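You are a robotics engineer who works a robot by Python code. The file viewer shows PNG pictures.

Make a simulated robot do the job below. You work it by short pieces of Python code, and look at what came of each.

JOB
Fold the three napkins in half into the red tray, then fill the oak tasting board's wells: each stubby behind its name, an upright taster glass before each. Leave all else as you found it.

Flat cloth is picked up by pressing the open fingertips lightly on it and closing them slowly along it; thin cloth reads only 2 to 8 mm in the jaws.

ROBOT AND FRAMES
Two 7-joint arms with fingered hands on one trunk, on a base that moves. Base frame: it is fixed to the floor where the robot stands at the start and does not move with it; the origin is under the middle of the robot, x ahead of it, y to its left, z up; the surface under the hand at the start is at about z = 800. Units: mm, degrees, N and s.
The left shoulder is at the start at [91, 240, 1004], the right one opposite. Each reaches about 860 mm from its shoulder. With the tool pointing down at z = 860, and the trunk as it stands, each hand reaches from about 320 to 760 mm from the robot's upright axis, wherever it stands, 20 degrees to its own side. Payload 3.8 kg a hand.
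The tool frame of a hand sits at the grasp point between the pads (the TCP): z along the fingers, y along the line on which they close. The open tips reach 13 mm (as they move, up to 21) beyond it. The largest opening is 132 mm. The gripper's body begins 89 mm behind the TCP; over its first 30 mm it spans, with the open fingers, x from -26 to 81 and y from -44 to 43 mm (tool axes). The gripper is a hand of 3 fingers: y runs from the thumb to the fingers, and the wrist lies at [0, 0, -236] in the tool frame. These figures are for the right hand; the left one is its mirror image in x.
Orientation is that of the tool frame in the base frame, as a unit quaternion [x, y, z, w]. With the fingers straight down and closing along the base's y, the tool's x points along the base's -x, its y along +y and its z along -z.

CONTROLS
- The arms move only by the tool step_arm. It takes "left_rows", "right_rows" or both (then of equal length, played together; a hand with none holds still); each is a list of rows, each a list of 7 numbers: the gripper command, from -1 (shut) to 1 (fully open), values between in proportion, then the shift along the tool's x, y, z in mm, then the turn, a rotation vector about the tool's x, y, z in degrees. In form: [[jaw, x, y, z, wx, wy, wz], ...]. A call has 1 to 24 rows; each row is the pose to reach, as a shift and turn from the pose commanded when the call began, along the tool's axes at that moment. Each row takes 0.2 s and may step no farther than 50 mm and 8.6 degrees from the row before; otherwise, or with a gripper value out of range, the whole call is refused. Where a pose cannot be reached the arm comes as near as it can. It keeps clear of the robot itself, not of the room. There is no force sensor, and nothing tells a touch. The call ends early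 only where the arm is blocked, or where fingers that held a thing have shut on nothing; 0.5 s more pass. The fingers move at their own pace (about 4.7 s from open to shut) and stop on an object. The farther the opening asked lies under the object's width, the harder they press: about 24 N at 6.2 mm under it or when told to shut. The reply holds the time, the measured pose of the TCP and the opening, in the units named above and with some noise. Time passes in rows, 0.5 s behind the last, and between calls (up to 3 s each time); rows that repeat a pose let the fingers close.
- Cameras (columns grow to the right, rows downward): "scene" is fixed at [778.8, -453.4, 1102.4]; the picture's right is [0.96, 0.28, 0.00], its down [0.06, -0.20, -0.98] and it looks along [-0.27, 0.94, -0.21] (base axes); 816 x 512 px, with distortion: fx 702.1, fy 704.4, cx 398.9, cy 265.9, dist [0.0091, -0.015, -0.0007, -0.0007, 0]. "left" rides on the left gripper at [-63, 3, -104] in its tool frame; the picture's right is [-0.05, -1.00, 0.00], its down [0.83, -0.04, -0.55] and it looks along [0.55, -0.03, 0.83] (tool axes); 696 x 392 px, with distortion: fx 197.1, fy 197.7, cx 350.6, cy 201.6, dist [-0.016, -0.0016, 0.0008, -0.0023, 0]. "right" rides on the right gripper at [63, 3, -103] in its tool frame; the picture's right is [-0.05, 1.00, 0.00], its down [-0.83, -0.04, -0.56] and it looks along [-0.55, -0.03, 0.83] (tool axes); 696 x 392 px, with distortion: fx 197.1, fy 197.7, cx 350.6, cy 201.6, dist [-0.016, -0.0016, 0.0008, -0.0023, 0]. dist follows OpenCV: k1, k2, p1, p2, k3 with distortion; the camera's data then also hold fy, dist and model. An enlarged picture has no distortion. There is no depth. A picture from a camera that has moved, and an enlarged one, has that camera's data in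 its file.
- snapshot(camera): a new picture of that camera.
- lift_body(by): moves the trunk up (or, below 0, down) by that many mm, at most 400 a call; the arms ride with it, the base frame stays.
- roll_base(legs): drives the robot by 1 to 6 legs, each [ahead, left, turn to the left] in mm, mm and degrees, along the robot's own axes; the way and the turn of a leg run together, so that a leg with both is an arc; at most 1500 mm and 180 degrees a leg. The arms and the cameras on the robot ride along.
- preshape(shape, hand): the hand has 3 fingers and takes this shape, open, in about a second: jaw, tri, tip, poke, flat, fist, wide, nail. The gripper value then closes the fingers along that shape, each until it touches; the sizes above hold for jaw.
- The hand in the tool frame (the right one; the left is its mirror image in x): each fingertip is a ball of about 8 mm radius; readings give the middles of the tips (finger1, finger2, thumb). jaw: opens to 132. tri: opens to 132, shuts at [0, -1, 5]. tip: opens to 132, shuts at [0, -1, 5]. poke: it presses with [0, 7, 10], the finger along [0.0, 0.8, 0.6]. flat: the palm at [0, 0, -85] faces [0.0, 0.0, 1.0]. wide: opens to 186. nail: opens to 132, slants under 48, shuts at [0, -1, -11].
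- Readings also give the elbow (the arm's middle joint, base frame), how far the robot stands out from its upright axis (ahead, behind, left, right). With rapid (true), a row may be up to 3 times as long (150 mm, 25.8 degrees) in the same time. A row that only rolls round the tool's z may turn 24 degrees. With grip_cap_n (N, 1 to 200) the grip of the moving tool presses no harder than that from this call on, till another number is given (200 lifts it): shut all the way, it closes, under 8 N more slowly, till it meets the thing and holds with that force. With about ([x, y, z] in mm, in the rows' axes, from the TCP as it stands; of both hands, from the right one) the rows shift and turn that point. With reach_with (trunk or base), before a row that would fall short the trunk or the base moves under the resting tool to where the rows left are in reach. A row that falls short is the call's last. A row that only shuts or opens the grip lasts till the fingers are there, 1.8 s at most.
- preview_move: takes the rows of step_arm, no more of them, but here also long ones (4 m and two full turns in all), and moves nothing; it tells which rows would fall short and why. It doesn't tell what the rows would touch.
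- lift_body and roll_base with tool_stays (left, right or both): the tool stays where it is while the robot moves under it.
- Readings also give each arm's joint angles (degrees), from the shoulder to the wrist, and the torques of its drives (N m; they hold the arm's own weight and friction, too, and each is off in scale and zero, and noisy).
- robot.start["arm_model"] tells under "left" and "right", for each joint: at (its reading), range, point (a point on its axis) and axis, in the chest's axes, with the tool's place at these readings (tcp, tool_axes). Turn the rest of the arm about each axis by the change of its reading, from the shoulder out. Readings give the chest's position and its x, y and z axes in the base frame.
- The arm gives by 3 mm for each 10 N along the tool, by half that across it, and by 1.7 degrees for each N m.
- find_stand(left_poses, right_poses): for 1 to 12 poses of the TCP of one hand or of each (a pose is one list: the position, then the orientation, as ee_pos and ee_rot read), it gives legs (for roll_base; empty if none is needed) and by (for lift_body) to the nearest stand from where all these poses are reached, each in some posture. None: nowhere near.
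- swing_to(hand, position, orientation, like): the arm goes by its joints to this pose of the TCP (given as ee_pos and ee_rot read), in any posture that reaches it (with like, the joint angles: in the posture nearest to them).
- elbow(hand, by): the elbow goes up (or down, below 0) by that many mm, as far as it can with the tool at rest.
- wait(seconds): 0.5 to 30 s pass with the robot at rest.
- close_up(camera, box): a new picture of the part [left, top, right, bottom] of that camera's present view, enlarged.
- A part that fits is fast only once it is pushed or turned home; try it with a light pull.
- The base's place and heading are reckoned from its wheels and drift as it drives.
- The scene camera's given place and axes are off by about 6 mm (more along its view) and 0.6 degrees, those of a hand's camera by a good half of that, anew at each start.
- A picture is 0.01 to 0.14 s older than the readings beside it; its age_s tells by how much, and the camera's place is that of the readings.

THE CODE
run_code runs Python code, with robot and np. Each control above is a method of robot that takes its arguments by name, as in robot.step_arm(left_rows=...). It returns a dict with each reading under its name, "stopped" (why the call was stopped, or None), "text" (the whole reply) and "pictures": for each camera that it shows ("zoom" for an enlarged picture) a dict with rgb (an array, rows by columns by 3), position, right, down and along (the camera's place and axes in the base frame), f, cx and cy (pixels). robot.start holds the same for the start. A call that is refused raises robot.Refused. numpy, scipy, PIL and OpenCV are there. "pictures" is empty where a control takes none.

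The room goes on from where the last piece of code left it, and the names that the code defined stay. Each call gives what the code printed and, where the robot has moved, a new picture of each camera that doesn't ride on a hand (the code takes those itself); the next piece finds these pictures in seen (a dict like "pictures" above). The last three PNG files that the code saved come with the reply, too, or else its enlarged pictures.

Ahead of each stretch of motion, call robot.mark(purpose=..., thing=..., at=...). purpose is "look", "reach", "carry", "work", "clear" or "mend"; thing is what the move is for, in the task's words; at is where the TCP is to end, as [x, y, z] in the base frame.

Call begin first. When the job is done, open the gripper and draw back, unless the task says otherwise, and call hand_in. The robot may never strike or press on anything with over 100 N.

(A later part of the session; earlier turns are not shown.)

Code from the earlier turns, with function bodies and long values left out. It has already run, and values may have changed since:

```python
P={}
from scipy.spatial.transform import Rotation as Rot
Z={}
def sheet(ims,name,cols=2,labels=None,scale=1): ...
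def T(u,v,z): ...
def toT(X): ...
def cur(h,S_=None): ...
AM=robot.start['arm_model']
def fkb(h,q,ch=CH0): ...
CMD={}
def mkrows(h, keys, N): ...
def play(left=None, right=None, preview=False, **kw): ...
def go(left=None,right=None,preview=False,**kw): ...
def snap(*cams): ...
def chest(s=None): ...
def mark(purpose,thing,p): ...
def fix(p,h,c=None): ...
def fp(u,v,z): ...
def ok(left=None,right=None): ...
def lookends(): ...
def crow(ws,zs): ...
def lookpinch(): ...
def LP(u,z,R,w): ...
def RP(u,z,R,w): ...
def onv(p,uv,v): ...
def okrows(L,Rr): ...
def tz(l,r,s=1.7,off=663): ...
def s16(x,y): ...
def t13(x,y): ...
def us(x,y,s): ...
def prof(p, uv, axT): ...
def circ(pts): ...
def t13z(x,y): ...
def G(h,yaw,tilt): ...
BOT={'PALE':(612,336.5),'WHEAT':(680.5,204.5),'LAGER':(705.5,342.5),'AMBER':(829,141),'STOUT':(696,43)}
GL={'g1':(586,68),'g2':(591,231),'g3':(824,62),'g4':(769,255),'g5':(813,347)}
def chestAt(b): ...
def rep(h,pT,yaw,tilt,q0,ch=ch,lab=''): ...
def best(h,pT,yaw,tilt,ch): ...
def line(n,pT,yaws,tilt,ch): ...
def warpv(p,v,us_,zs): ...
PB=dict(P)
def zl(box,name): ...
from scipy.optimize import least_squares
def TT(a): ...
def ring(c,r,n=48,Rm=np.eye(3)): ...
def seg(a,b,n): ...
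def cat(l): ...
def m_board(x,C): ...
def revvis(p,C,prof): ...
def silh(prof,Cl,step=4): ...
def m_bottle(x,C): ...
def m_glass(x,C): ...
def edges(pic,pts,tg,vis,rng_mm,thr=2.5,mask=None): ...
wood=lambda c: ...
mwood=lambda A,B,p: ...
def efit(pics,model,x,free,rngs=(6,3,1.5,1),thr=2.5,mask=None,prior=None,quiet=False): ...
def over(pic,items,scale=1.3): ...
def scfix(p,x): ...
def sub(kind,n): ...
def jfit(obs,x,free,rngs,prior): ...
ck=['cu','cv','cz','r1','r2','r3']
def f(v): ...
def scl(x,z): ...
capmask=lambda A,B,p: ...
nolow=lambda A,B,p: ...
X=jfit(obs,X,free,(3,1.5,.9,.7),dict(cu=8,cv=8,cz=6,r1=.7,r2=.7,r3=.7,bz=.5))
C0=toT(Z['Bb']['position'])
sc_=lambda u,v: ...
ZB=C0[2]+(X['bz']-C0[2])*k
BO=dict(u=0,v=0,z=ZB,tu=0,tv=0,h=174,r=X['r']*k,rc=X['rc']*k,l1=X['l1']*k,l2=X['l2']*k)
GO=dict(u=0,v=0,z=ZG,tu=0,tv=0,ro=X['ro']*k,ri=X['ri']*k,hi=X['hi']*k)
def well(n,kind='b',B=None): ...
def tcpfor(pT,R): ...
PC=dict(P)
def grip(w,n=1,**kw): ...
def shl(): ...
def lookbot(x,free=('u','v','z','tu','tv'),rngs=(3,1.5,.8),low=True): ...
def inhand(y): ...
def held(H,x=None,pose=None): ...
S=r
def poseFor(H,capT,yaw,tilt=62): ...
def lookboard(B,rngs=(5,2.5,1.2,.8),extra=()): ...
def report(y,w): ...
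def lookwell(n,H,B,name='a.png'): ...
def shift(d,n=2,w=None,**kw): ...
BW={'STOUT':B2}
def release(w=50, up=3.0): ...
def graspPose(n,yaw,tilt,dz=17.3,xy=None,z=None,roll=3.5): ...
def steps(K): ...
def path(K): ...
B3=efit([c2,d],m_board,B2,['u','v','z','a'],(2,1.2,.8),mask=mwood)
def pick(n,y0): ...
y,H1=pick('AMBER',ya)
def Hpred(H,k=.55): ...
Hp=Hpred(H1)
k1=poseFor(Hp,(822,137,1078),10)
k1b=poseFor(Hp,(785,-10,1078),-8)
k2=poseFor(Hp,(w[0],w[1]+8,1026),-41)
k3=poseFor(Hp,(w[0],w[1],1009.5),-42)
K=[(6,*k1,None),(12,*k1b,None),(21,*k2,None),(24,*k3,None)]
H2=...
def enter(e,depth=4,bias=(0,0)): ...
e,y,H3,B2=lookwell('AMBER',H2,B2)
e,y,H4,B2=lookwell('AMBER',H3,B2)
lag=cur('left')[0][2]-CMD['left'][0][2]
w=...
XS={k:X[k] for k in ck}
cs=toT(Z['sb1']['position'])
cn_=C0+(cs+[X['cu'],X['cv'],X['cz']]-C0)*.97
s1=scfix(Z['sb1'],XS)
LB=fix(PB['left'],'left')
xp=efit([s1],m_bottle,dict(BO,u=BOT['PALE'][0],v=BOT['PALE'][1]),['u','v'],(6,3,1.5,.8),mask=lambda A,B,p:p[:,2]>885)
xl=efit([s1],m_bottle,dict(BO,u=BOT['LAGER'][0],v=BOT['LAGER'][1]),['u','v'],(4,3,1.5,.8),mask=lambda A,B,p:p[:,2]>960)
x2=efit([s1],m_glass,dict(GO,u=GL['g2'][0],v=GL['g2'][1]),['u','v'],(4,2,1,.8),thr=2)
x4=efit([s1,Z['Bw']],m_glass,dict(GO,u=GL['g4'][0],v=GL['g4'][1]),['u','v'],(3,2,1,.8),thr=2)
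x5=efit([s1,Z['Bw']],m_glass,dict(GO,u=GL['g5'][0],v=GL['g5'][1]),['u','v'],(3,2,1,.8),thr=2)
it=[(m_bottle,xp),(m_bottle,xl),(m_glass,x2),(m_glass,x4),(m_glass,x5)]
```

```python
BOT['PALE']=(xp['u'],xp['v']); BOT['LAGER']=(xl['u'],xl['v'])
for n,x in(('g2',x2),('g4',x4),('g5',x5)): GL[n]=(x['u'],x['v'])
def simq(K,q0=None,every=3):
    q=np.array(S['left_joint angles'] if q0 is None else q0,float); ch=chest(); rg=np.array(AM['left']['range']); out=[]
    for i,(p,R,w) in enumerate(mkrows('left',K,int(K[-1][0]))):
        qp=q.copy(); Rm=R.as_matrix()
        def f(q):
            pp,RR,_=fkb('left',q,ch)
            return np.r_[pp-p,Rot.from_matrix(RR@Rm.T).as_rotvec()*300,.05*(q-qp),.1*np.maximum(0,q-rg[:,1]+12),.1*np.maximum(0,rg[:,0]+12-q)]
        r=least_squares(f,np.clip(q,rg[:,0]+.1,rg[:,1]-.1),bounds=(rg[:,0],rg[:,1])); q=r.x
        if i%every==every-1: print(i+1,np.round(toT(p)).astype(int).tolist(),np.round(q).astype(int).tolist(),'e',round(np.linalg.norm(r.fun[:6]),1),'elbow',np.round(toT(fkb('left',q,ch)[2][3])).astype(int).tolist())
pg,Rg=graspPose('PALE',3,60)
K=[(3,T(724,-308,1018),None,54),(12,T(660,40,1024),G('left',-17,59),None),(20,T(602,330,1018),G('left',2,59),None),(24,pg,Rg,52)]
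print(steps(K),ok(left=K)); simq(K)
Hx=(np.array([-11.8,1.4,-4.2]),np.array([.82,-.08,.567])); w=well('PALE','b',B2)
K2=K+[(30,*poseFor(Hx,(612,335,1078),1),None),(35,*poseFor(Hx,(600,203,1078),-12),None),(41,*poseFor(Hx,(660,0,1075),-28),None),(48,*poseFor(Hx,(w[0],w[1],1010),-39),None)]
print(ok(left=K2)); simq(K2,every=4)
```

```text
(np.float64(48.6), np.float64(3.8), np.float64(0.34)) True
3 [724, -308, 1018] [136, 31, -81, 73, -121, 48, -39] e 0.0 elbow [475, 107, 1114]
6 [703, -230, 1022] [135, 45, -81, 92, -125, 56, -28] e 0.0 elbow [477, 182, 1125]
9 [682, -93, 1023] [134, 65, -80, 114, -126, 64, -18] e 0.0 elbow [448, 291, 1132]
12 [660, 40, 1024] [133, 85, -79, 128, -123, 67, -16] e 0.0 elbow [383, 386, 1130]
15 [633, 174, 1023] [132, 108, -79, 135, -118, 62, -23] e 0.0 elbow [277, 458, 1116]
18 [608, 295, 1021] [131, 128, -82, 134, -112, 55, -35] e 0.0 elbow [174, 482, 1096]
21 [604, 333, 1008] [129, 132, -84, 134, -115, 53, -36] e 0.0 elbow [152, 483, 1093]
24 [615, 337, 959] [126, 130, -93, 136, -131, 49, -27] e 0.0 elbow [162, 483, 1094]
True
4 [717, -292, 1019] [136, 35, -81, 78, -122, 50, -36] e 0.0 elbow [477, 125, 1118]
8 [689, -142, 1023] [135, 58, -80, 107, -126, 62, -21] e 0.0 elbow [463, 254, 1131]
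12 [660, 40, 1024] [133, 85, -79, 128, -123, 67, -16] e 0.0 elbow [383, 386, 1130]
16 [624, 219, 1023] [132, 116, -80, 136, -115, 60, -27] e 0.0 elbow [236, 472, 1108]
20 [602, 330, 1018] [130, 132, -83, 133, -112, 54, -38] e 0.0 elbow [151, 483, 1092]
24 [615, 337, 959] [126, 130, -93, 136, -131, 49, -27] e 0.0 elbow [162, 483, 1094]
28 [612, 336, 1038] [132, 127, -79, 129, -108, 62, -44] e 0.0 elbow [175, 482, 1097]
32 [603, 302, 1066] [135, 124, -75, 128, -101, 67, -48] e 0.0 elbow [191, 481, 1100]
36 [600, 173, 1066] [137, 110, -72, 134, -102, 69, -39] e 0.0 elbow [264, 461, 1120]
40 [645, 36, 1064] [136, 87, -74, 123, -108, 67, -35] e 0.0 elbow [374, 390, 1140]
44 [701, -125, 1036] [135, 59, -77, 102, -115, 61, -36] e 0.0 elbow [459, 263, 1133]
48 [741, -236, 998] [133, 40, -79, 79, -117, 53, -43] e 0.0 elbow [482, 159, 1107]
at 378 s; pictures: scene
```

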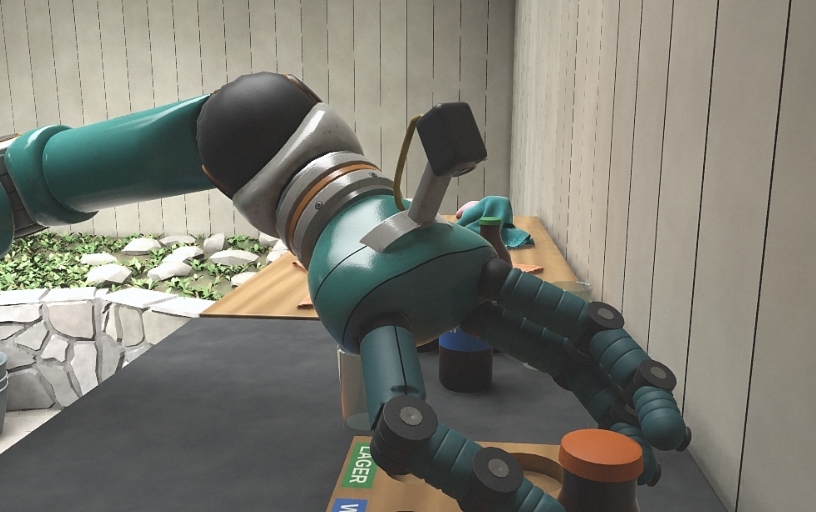

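```python
def atneck(n):
    x=dict(BO,u=BOT[n][0],v=BOT[n][1])
    y,a,c=lookbot(x,free=('u','v','z'),rngs=(5,2.5,1.2,.8),low=False)
    y=efit([a,c],m_bottle,y,['u','v','z','tu','tv'],(1.5,.8),mask=lambda A,B,p:p[:,2]>835)
    print('inhand',np.round(inhand(y)[0],1),'wanted',np.round(CMD['left'][1].inv().apply(T(*BOT[n],ZB)-CMD['left'][0]),1))
    snap('left'); sheet([over(a,[(m_bottle,y)]),over(c,[(m_bottle,y)]),over(P['left'],[])],'a.png',2); return y
pg,Rg=graspPose('PALE',1,61,dz=16.3)
K=[(3,T(724,-308,1018),None,54),(12,T(660,40,1024),G('left',-17,59),None),(20,T(604,330,1018),G('left',0,60),None),(24,pg,Rg,52)]
print(steps(K))
if steps(K)[0]<49.8 and ok(left=K):
    mark('reach','PALE stubby',pg); go(left=K); shl(); y0=atneck('PALE')
```

```text
(np.float64(48.6), np.float64(3.8), np.float64(0.34))
t 383.6 None T [615.4 336.6 959.7] dcmd [ 0.1 -0.2 -0.2] drot [ 0. -0. -0.] w 52.0 q [126, 131, -94, 135, -131, 45, -28] elbow [ 155.  482. 1093.] 
   tips [[-11.9, 33.9, 4.0], [12.1, 33.7, 5.2], [0.3, -35.2, 4.2]] tq [2.54, -0.4, 4.4, -1.83, -0.58, -0.16, -0.13]
{'u': 618.87, 'v': 335.21, 'z': 973.97} n 209 med 0.17
{'u': 619.29, 'v': 335.07, 'z': 973.37, 'tu': -0.28, 'tv': 0.18} n 204 med 0.11
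inhand [-13.9  -0.8  -3.2] wanted [-14.2   1.   -3.3]
at 384 s; pictures: scene, a.png
```

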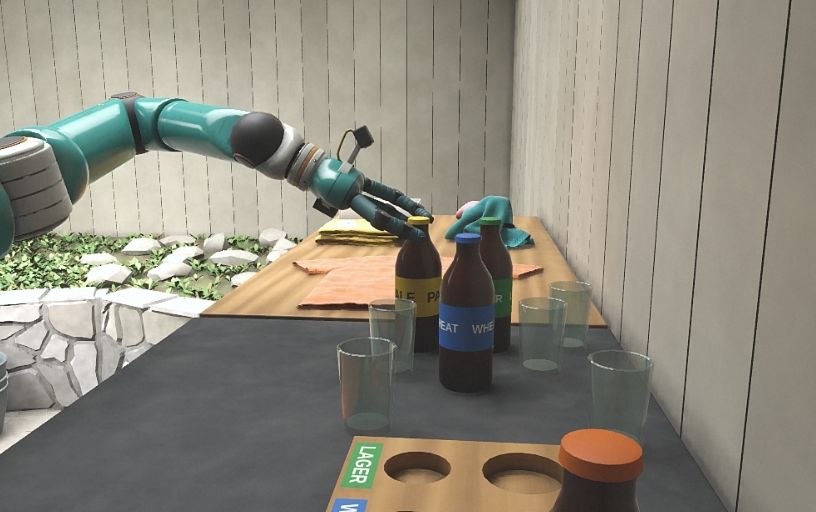

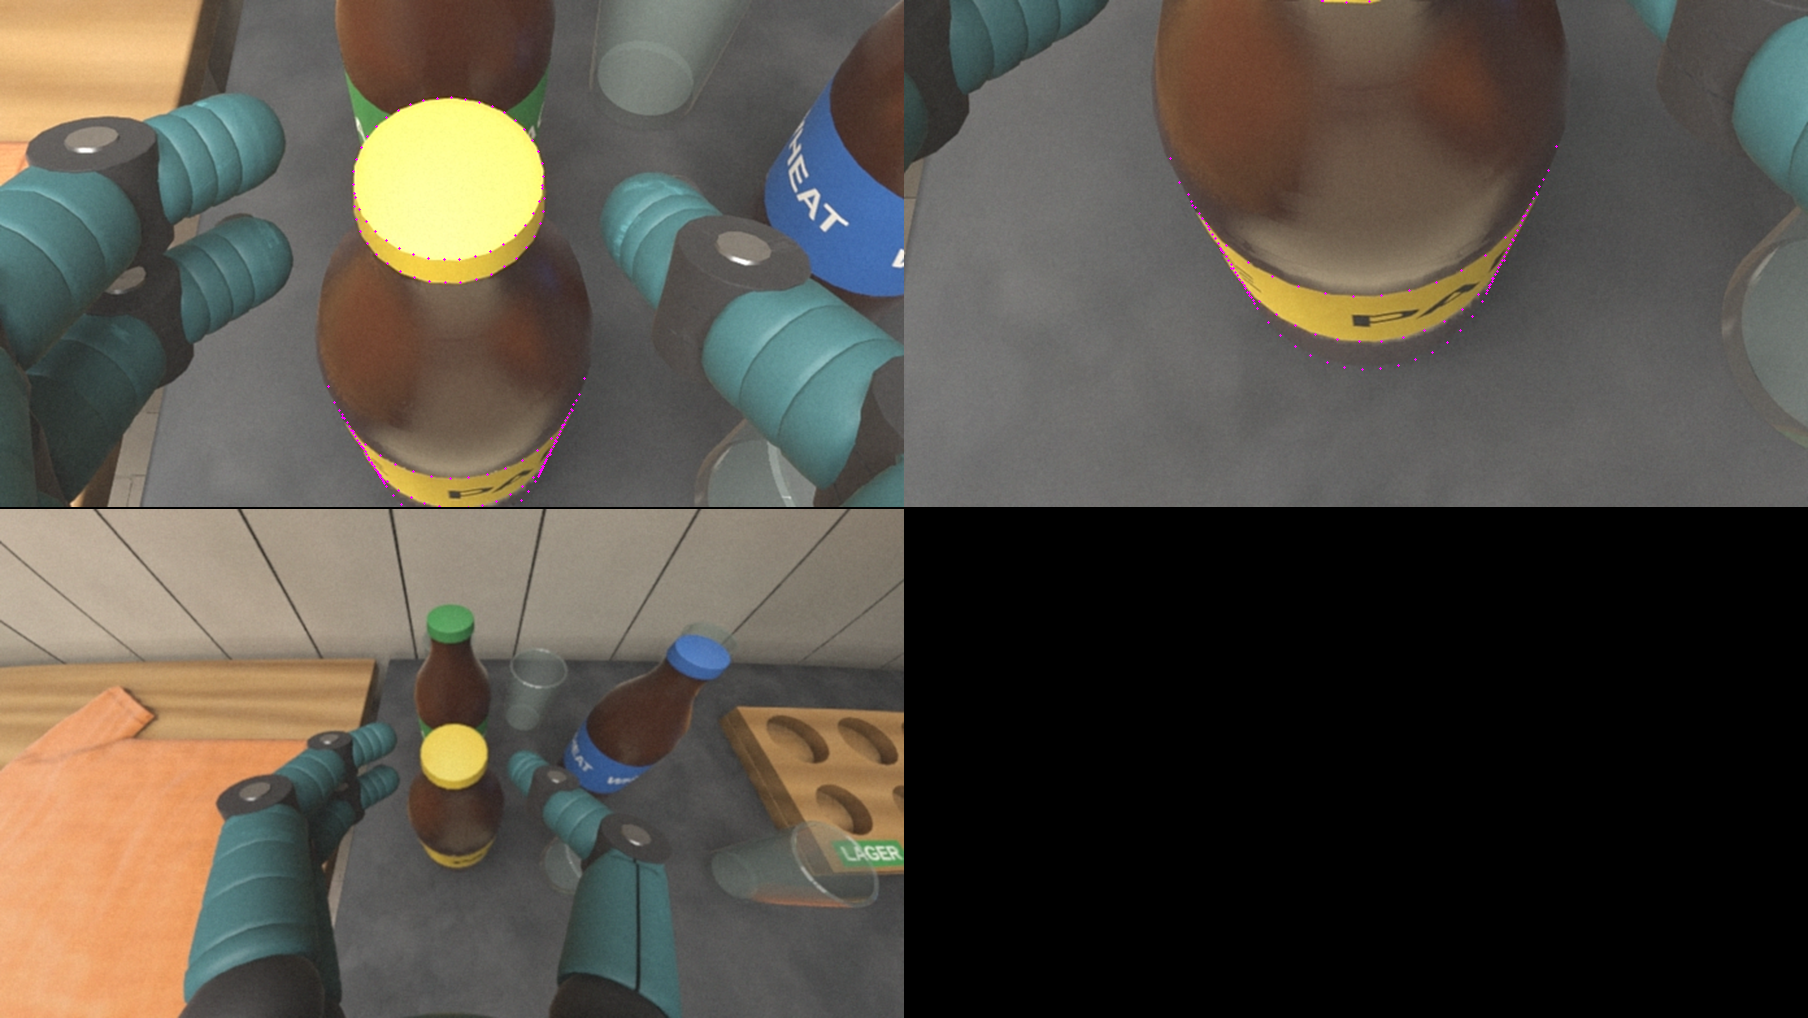

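```python
za=zl([290,60,470,162],'La'); zw=zl([420,80,600,225],'Wa')
xl=efit([za],m_bottle,dict(BO,u=BOT['LAGER'][0],v=BOT['LAGER'][1]),['u','v','z'],(4,2,1,.8),mask=lambda A,B,p:p[:,2]>885)
xw=efit([zw],m_bottle,dict(BO,u=BOT['WHEAT'][0],v=BOT['WHEAT'][1]),['u','v','z'],(4,2,1,.8),mask=lambda A,B,p:p[:,2]>835)
def pick(n,y0):
    d=np.array([y0['u']-BOT[n][0],y0['v']-BOT[n][1],y0['z']-ZB]); p,R=CMD['left']; q=p+T(*d); print('corr',np.round(d,1))
    mark('reach',n+' stubby',q); play([(q,R,46),(q,R,18),(q,R,18)],None); shl()
    if not 22<S['left_width']<32: print('BAD WIDTH'); return None,None
    y,a,c=lookbot(y0,low=False); H=inhand(y); print('closed',np.round(H[0],1),np.round(H[1],3)); ims=[over(a,[(m_bottle,y)]),over(c,[(m_bottle,y)])]
    mark('carry',n+' stubby',T(*well(n)[:2],972))
    shift((0,0,16),3); shl()
    y,a,c=lookbot(held(H),rngs=(5,2.5,1.2,.8),low=False); H=inhand(y); print('lifted',np.round(H[0],1),np.round(H[1],3),'upper finger under top',round(float((np.array([-12,19,5])-H[0])@H[1]),1))
    sheet(ims+[over(a,[(m_bottle,y)]),over(c,[(m_bottle,y)])],'a.png',2)
    return y,H
y,H1=pick('PALE',y0)
```

```text
{'u': 713.76, 'v': 341.14, 'z': 972.87} n 79 med 0.07
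{'u': 686.93, 'v': 201.86, 'z': 973.36} n 147 med 0.19
corr [ 0.  -2.  -0.6]
t 385.1 None T [615.6 334.4 960. ] dcmd [ 0.3 -0.4  0.7] drot [ 0. -0. -0.] w 26.5 q [126, 131, -93, 135, -131, 45, -28] elbow [ 156.  483. 1094.] 
   tips [[-11.9, 19.1, 4.0], [12.4, 21.2, 4.3], [0.6, -18.6, 2.8]] tq [1.99, 0.43, 3.68, -2.61, -0.37, 0.02, -0.02]
{'u': 618.06, 'v': 335.17, 'z': 973.93, 'tu': 0.97, 'tv': -0.9} n 211 med 0.12
closed [-13.3   1.6  -4.5] [ 0.864 -0.077  0.498]
t 386.1 None T [615.3 335.4 975.2] dcmd [ 0.1  0.5 -0.1] drot [-0.2  0.1  0. ] w 26.0 q [126, 131, -90, 135, -126, 47, -31] elbow [ 154.  482. 1095.] 
   tips [[-11.9, 19.1, 4.0], [12.4, 21.2, 4.3], [0.6, -18.6, 2.8]] tq [5.06, 0.84, 6.37, -2.93, -1.51, -0.74, 0.05]
{'u': 617.25, 'v': 336.65, 'z': 988.04, 'tu': 3.06, 'tv': -1.28} n 211 med 0.12
lifted [-12.1   2.   -4.5] [ 0.844 -0.082  0.53 ] upper finger under top 3.7
at 386 s; pictures: scene, a.png
```

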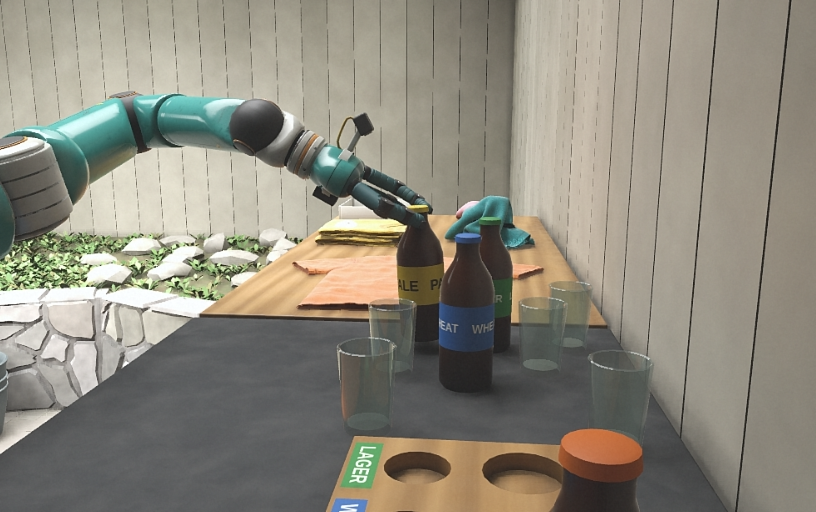

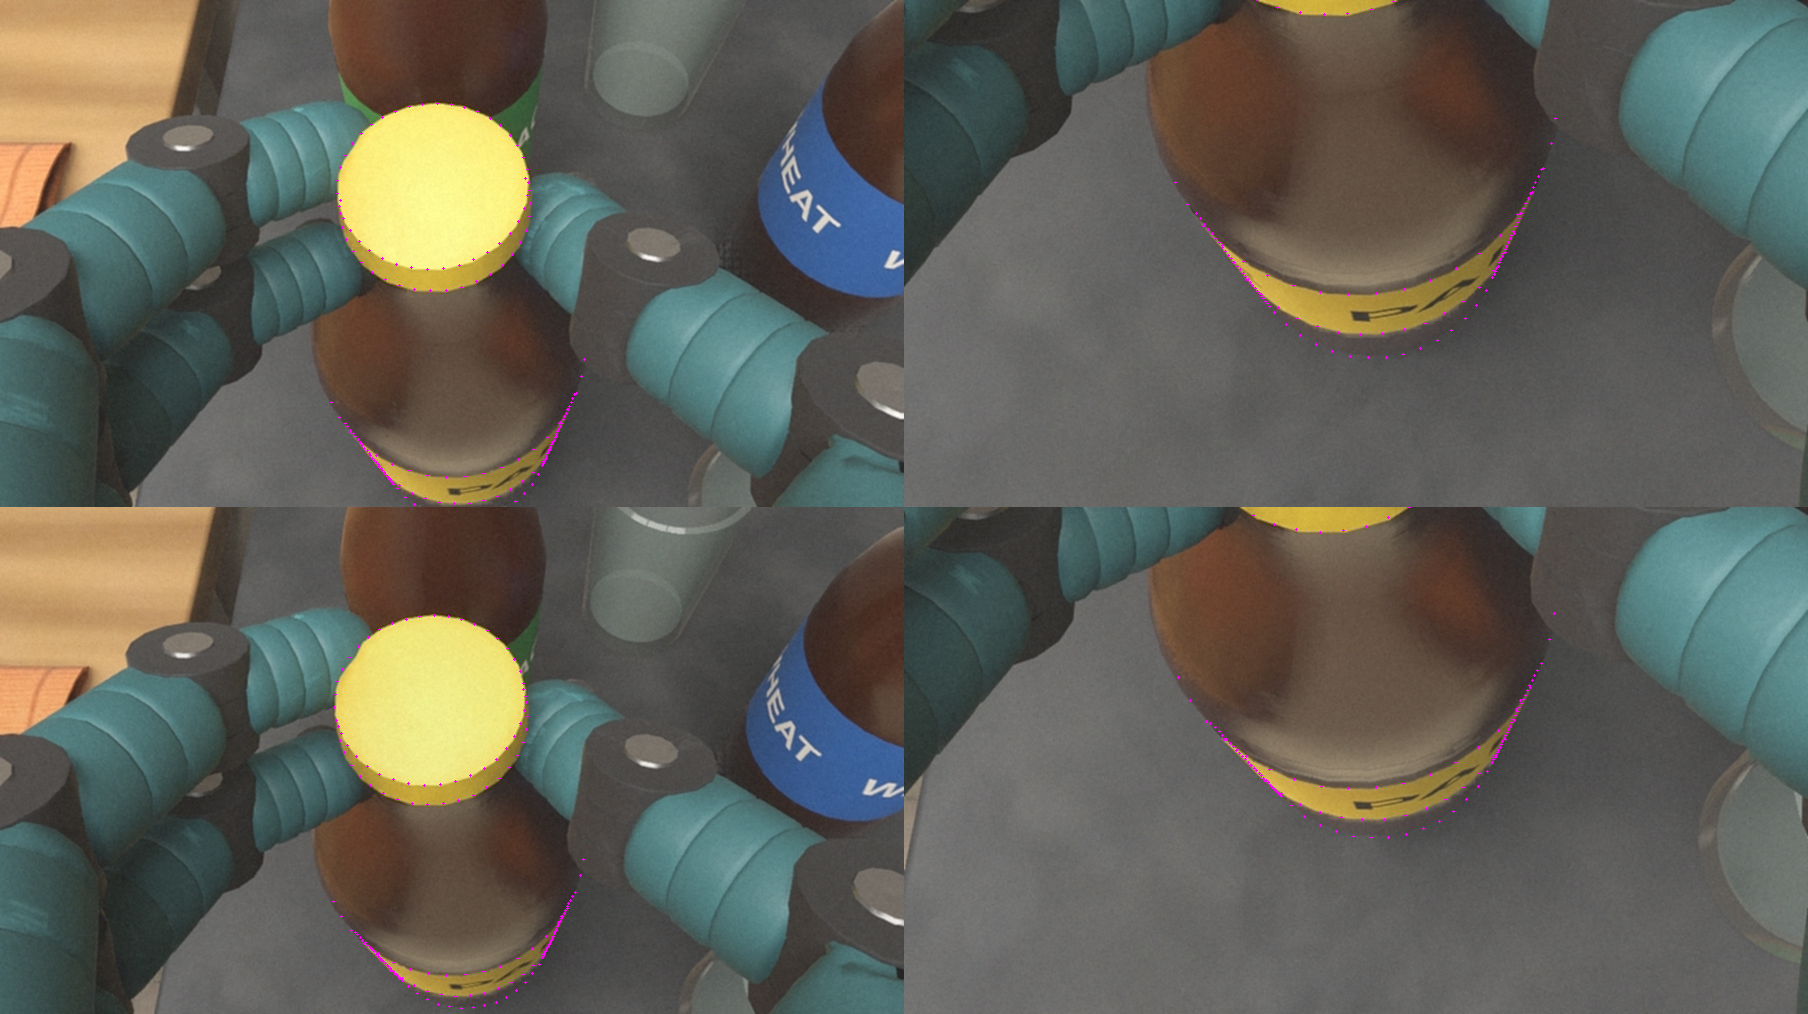

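```python
BOT['LAGER']=(713,341.8); BOT['WHEAT']=(687,202.3)
Hp=Hpred(H1); w=well('PALE','b',B2)+[-1.3,2.6,0]
K=[(5,*poseFor(Hp,(610,330,1072),0),None),(10,*poseFor(Hp,(598,200,1078),-12),None),(15,*poseFor(Hp,(648,0,1070),-26),None),(21,*poseFor(Hp,(w[0]-5,w[1]+18,1026),-37),None),(24,*poseFor(Hp,(w[0],w[1],1009.5),-38),None)]
print(steps(K),path(K))
if steps(K)[0]<49.8 and steps(K)[2]<.5 and ok(left=K):
    mark('carry','PALE stubby',K[-1][1]); go(left=K); shl()
    e,y,H2,B2=lookwell('PALE',Hp,B2)
```

```text
(np.float64(48.7), np.float64(3.1), np.float64(0.37)) [[615, 335, 984], [613, 334, 1004], [611, 333, 1028], [609, 331, 1049], [607, 329, 1059], [605, 319, 1062], [601, 297, 1063], [598, 267, 1064], [596, 233, 1065], [595, 200, 1065], [598, 165, 1065], [607, 125, 1064], [619, 83, 1062], [632, 41, 1060], [645, 1, 1057], [660, -41, 1053], [678, -85, 1047], [697, -129, 1038], [714, -169, 1029], [728, -199, 1021], [734, -216, 1013], [737, -225, 1006], [739, -232, 1000], [739, -234, 997]]
t 391.8 None T [ 739.7 -234.4  997.2] dcmd [ 0.2 -0.1  0.3] drot [-0.2  0.1  0.2] w 25.5 q [131, 40, -78, 81, -121, 55, -41] elbow [ 484.  160. 1100.] 
   tips [[-11.9, 19.1, 4.0], [11.7, 20.0, 3.9], [-0.1, -18.2, 3.1]] tq [20.92, 6.14, 6.65, -2.79, -1.46, -0.86, 0.05]
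{'u': 742.27, 'v': -234.61, 'z': 1009.75, 'tu': 0.64, 'tv': -0.92} n 208 med 0.11
{'u': 740.11, 'v': -54.09, 'z': 828.81, 'a': 1.1} n 294 med 0.21
bottom-well [0.59 0.19 6.95] top-well [-1.36  3.  ] tilt 0.64 -0.92
inhand [-11.49   2.59  -5.08] [ 0.817 -0.096  0.569]
at 392 s; pictures: scene, a.png
```

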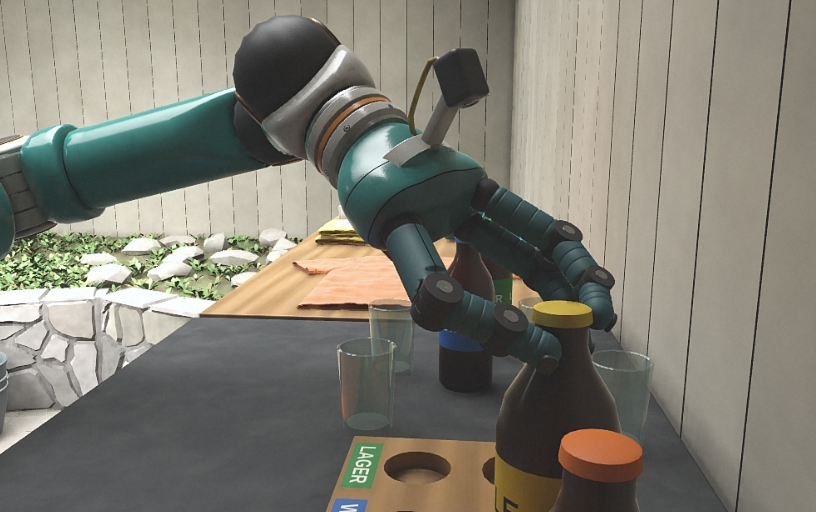

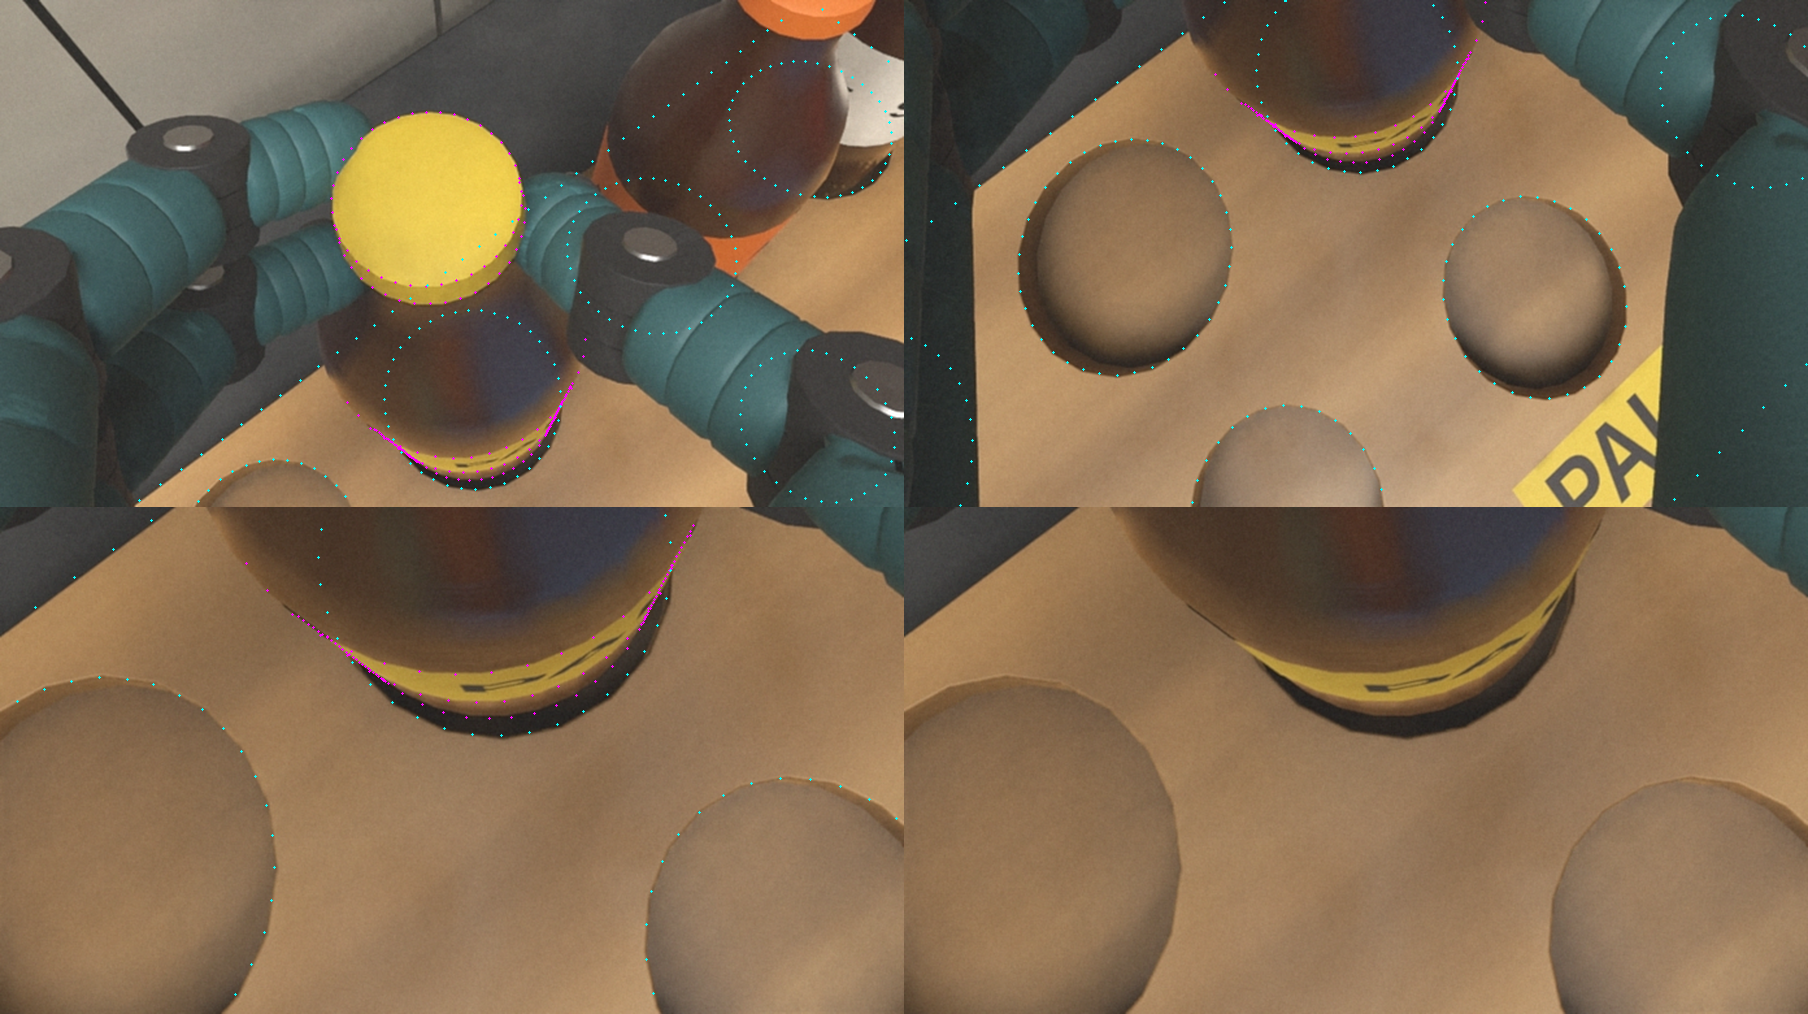

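```python
def seat(n,e,H,B,nxt):
    p=CMD['left'][0]; d=np.array([-e[0],-e[1]])
    K=[(2,p+T(d[0],d[1],-max(0,e[2]-4)),None,None),(4,p+T(d[0],d[1],-e[2]-4),None,None),(8,p+T(d[0]+.8,d[1]-1.0,-e[2]-18),None,None)]
    if np.hypot(*d)<1: K=K[1:]; K=[(3,*K[0][1:]),(7,*K[1][1:])]
    mark('carry',n+' stubby',K[-1][1]); go(left=K); shl()
    e,y,H,B=lookwell(n,H,B); BW[n]=B
    lag=cur('left')[0][2]-CMD['left'][0][2]
    if e[2]<-14.5:
        mark('clear',n+' stubby',nxt); release(50,max(1.5,lag)); shl()
        w=well(n,'b',B); y,a,c=lookbot(dict(BO,u=w[0]+1.5,v=w[1]-3,z=w[2]+157),rngs=(5,2.5,1.2,.8),low=False); report(y,w)
        sheet([over(a,[(m_bottle,y)]),over(c,[(m_bottle,y)])],'a.png',2)
    return B
B2=seat('PALE',e,H2,B2,T(722,-215,1020))
```

```text
t 393.4 None T [ 739.8 -235.5  973.5] dcmd [0.1 0.  1.5] drot [-0.2 -0.1  0.1] w 25.8 q [129, 40, -78, 82, -124, 54, -38] elbow [ 487.  161. 1088.] 
   tips [[-11.9, 19.1, 4.0], [11.7, 20.0, 3.9], [-0.1, -18.2, 3.1]] tq [18.62, 5.8, 6.25, -1.76, -1.28, -0.6, 0.06]
{'u': 742.5, 'v': -235.69, 'z': 986.48, 'tu': 0.38, 'tv': -0.75} n 206 med 0.13
{'u': 740.31, 'v': -54.19, 'z': 828.7, 'a': 1.07} n 264 med 0.21
bottom-well [ -0.1   -0.26 -16.23] top-well [-1.24  2.03] tilt 0.38 -0.75
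inhand [-11.9    2.69  -5.2 ] [ 0.821 -0.098  0.563]
t 395.3 None T [ 739.6 -235.3  973.3] dcmd [-0.1  0.2 -0.2] drot [-0.2 -0.1  0.1] w 51.0 q [129, 40, -78, 82, -124, 54, -38] elbow [ 487.  161. 1087.] 
   tips [[-11.9, 32.7, 5.4], [11.4, 32.3, 4.4], [0.1, -34.0, 4.2]] tq [16.97, 5.12, 4.56, -1.28, -0.77, -0.36, 0.04]
{'u': 743.78, 'v': -240.34, 'z': 985.56, 'tu': 0.15, 'tv': 0.53} n 210 med 0.11
bottom-well [  0.5   -1.01 -17.14] top-well [ 0.04 -2.62] tilt 0.15 0.53
at 395 s; pictures: scene, a.png
```

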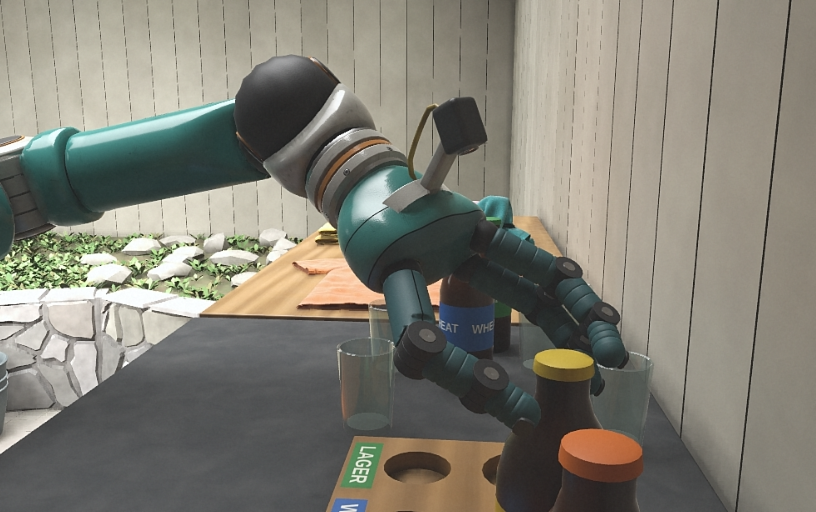

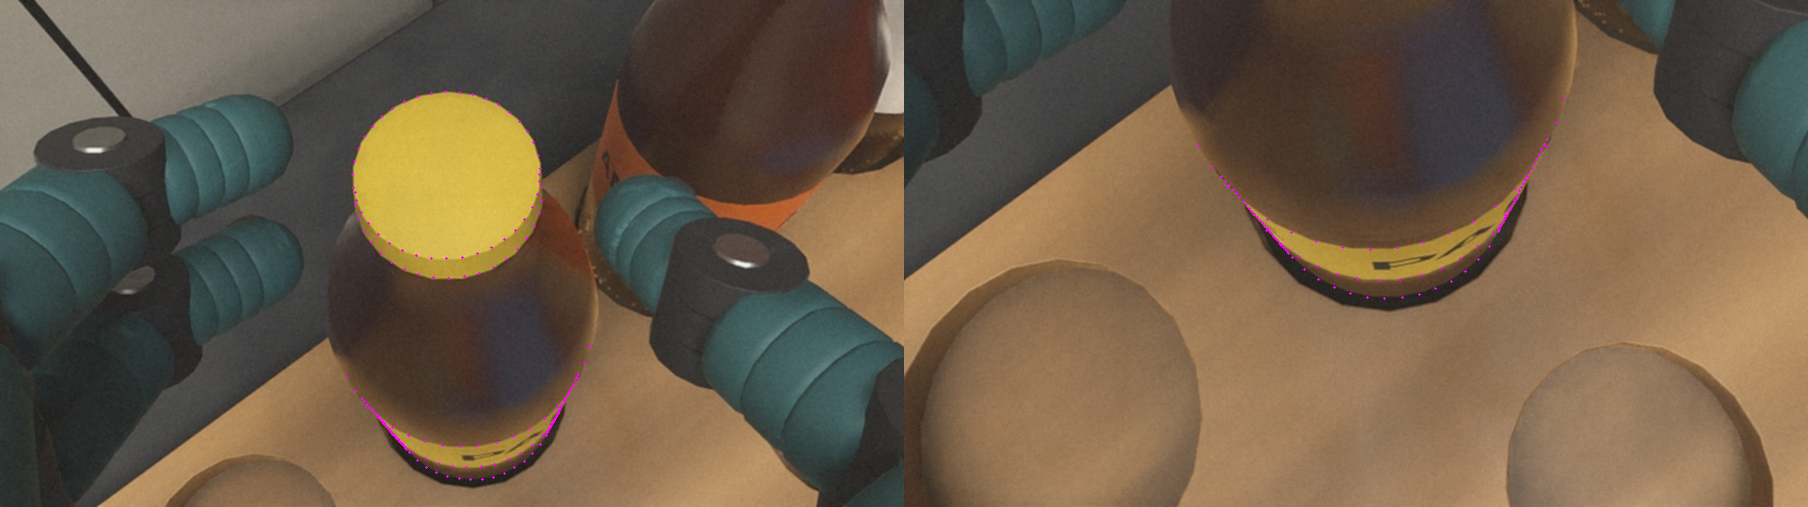

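```python
pg,Rg=graspPose('WHEAT',-10,64,dz=16.3)
K=[(3,T(722,-212,1017),None,54),(15,T(672,196,1017),G('left',-11,63),None),(19,pg,Rg,52)]
print(steps(K),path(K)); simq(K,every=6)
if steps(K)[0]<49.8 and ok(left=K):
    mark('reach','WHEAT stubby',pg); go(left=K); shl(); y0=atneck('WHEAT')
```

```text
(np.float64(47.7), np.float64(3.4), np.float64(0.32)) [[736, -232, 985], [729, -223, 1006], [722, -212, 1017], [717, -195, 1017], [711, -167, 1017], [706, -131, 1017], [700, -89, 1017], [695, -43, 1017], [689, 5, 1017], [685, 51, 1017], [680, 95, 1017], [677, 134, 1017], [674, 165, 1017], [673, 186, 1017], [672, 196, 1017], [674, 199, 1008], [677, 201, 988], [681, 202, 969], [683, 203, 960]]
6 [706, -131, 1017] [130, 59, -75, 103, -122, 60, -33] e 0.0 elbow [466, 262, 1112]
12 [677, 134, 1017] [122, 101, -74, 128, -122, 54, -27] e 0.0 elbow [315, 443, 1108]
18 [681, 202, 969] [115, 109, -79, 131, -138, 48, -18] e 0.0 elbow [279, 461, 1102]
t 399.5 None T [683.1 202.6 959.4] dcmd [ 0.2 -0.3 -0.3] drot [ 0.  -0.1 -0.1] w 53.2 q [108, 108, -74, 131, -140, 48, -17] elbow [ 282.  460. 1100.] 
   tips [[-11.6, 33.8, 4.7], [12.2, 34.2, 6.1], [-0.4, -34.7, 4.1]] tq [7.11, 6.05, 4.58, -1.94, -0.82, -0.18, 0.02]
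{'u': 686.85, 'v': 202.32, 'z': 973.99} n 208 med 0.2
{'u': 687.07, 'v': 201.96, 'z': 973.62, 'tu': -0.13, 'tv': 0.38} n 204 med 0.1
inhand [-14.5   0.9  -2.5] wanted [-14.6   1.   -2.5]
at 400 s; pictures: scene, a.png
```

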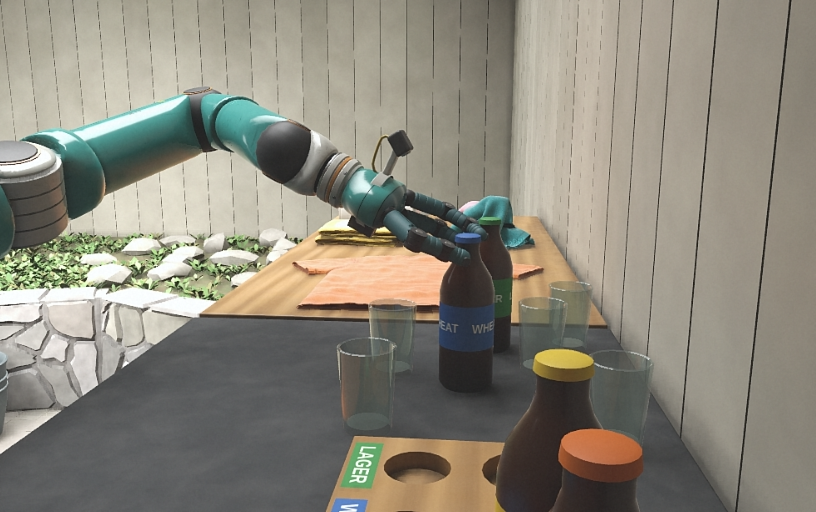

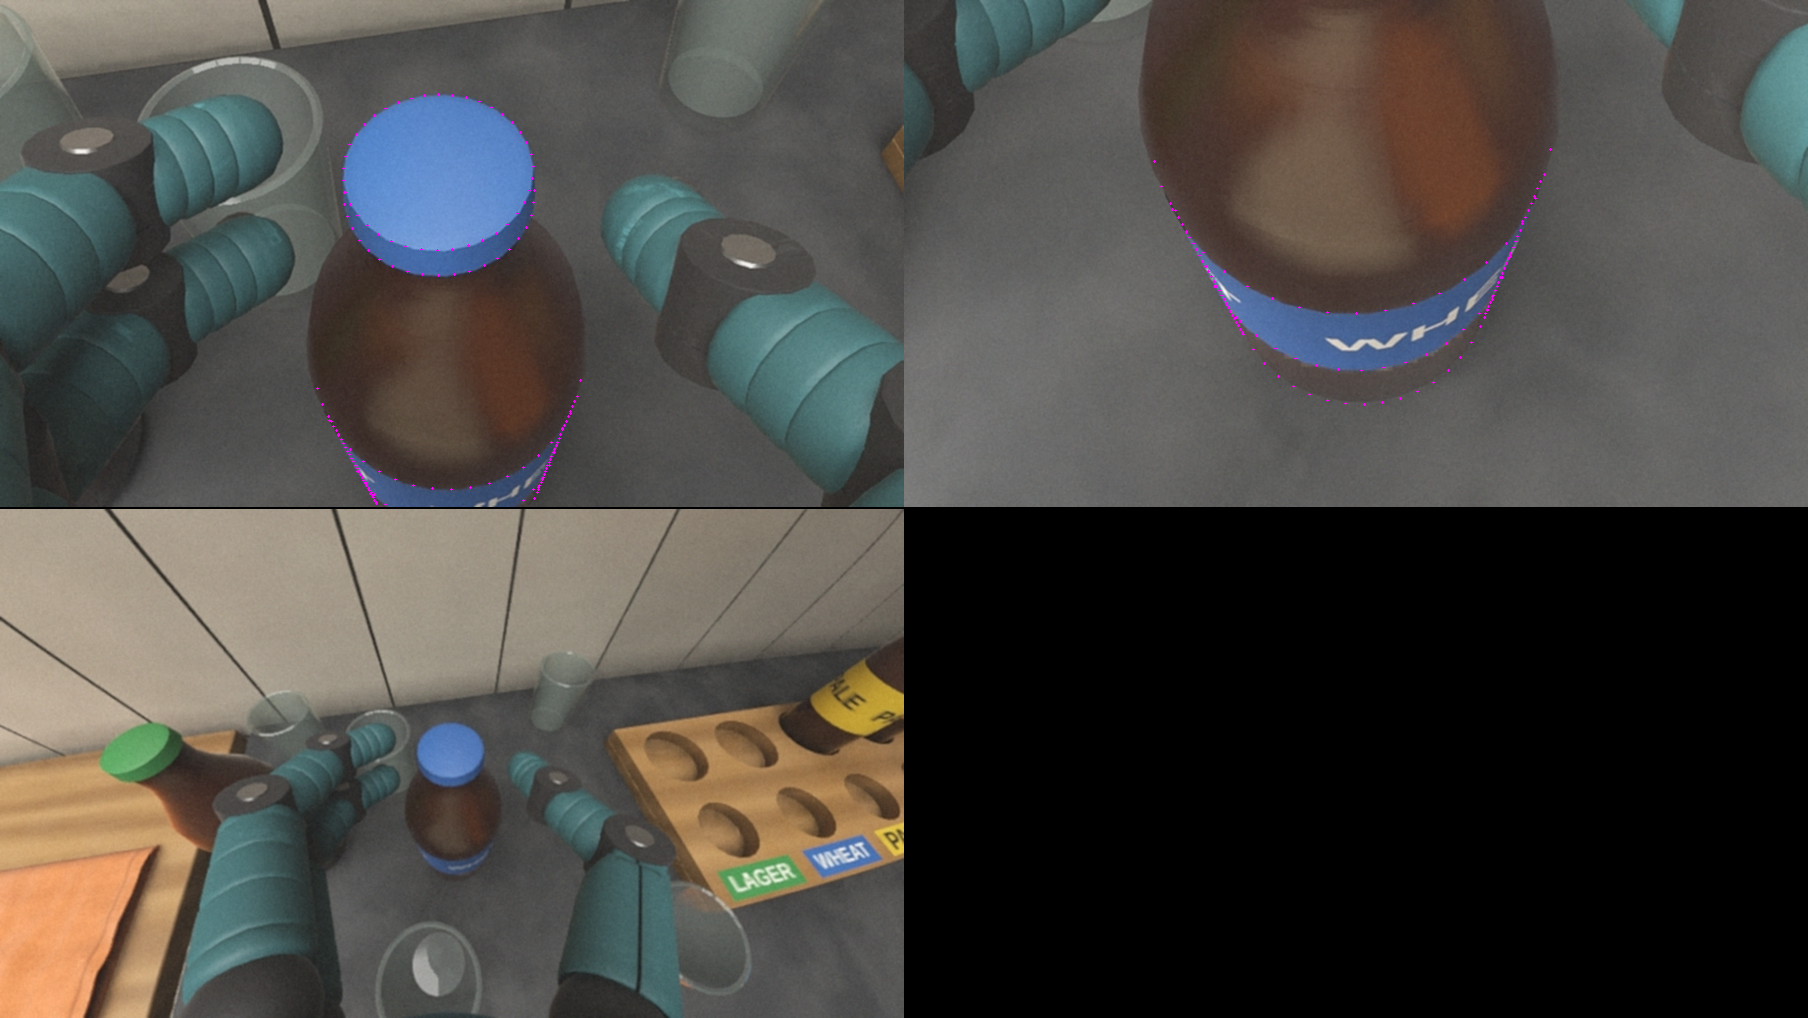

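```python
def closeon(n,y0):
    d=np.array([y0['u']-BOT[n][0],y0['v']-BOT[n][1],y0['z']-ZB]); p,R=CMD['left']; print('corr',np.round(d,1))
    if np.linalg.norm(d)>1: q=p+T(*d); rows=[(q,R,46),(q,R,18),(q,R,18)]
    else: q=p; rows=[(q,R,18),(q,R,18)]
    mark('reach',n+' stubby',q); play(rows,None); shl()
    y,a,c=lookbot(y0,low=False); H=inhand(y); m=float((np.array([-12,19,5])-H[0])@H[1]); print('closed',np.round(H[0],1),np.round(H[1],3),'upper finger under top',round(m,1))
    sheet([over(a,[(m_bottle,y)]),over(c,[(m_bottle,y)])],'b.png',2)
    return H,(22<S['left_width']<31 and 4<m<8 and -6.5<H[0][2]<-3)
zg=zl([250,300,414,392],'g2v'); x2=efit([zg],m_glass,dict(GO,u=GL['g2'][0],v=GL['g2'][1]),['u','v'],(4,2,1,.8),thr=2)
H0,good=closeon('WHEAT',y0)
a_=np.array([.858,-.09,.505]); Hp=(np.array([-12,1.7,-5.]),a_/np.linalg.norm(a_)); w=well('WHEAT','b',B2)+[-1.6,2.6,0]
K=[(4,*poseFor(Hp,(688,200,1022),-10),None),(14,*poseFor(Hp,(w[0]-2,w[1]+12,1025),-31),None),(17,*poseFor(Hp,(w[0],w[1],1009),-32),None)]
print(good,steps(K),path(K))
if good and steps(K)[0]<49.8 and steps(K)[2]<.5 and ok(left=K):
    mark('carry','WHEAT stubby',K[-1][1]); go(left=K); shl()
    e,y,H2,B2=lookwell('WHEAT',Hp,B2)
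```

```text
{'u': 597.33, 'v': 230.9} n 90 med 0.2
corr [ 0.1 -0.3 -0.4]
t 401.0 None T [683.  202.4 960.5] dcmd [ 0.1 -0.5  0.8] drot [ 0.  -0.1 -0.2] w 27.0 q [108, 108, -74, 131, -140, 48, -17] elbow [ 282.  460. 1100.] 
   tips [[-12.1, 18.9, 4.3], [12.9, 20.9, 5.2], [0.3, -20.6, 2.7]] tq [6.21, 5.63, 3.76, -1.31, -0.17, -0.04, -0.02]
{'u': 685.49, 'v': 202.06, 'z': 974.76, 'tu': 1.93, 'tv': -0.57} n 192 med 0.1
closed [-13.9   0.9  -4. ] [ 0.881 -0.065  0.468] upper finger under top 4.7
True (np.float64(47.9), np.float64(2.9), np.float64(0.37)) [[683, 203, 967], [684, 202, 984], [685, 201, 1001], [686, 200, 1009], [689, 190, 1010], [693, 166, 1010], [698, 130, 1011], [705, 87, 1011], [712, 41, 1011], [719, -7, 1012], [725, -51, 1012], [730, -89, 1012], [734, -117, 1012], [737, -131, 1012], [738, -137, 1008], [738, -141, 1000], [739, -143, 996]]
t 404.9 None T [ 738.9 -142.6  995.8] dcmd [ 0.2  0.2 -0.2] drot [0.1 0.1 0.2] w 26.0 q [127, 54, -76, 98, -128, 58, -32] elbow [ 476.  242. 1094.] 
   tips [[-11.8, 17.7, 4.5], [11.8, 18.9, 4.0], [0.3, -20.6, 2.7]] tq [18.46, 4.88, 7.41, -2.2, -1.93, -0.7, 0.07]
{'u': 740.71, 'v': -143.42, 'z': 1008.54, 'tu': 0.72, 'tv': -1.33} n 197 med 0.12
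{'u': 740.52, 'v': -53.71, 'z': 828.8, 'a': 1.08} n 300 med 0.17
bottom-well [ 0.65 -1.97  5.74] top-well [-1.54  2.06] tilt 0.72 -1.33
inhand [-11.91   1.45  -4.74] [ 0.844 -0.104  0.526]
at 405 s; pictures: scene, b.png, a.png
```

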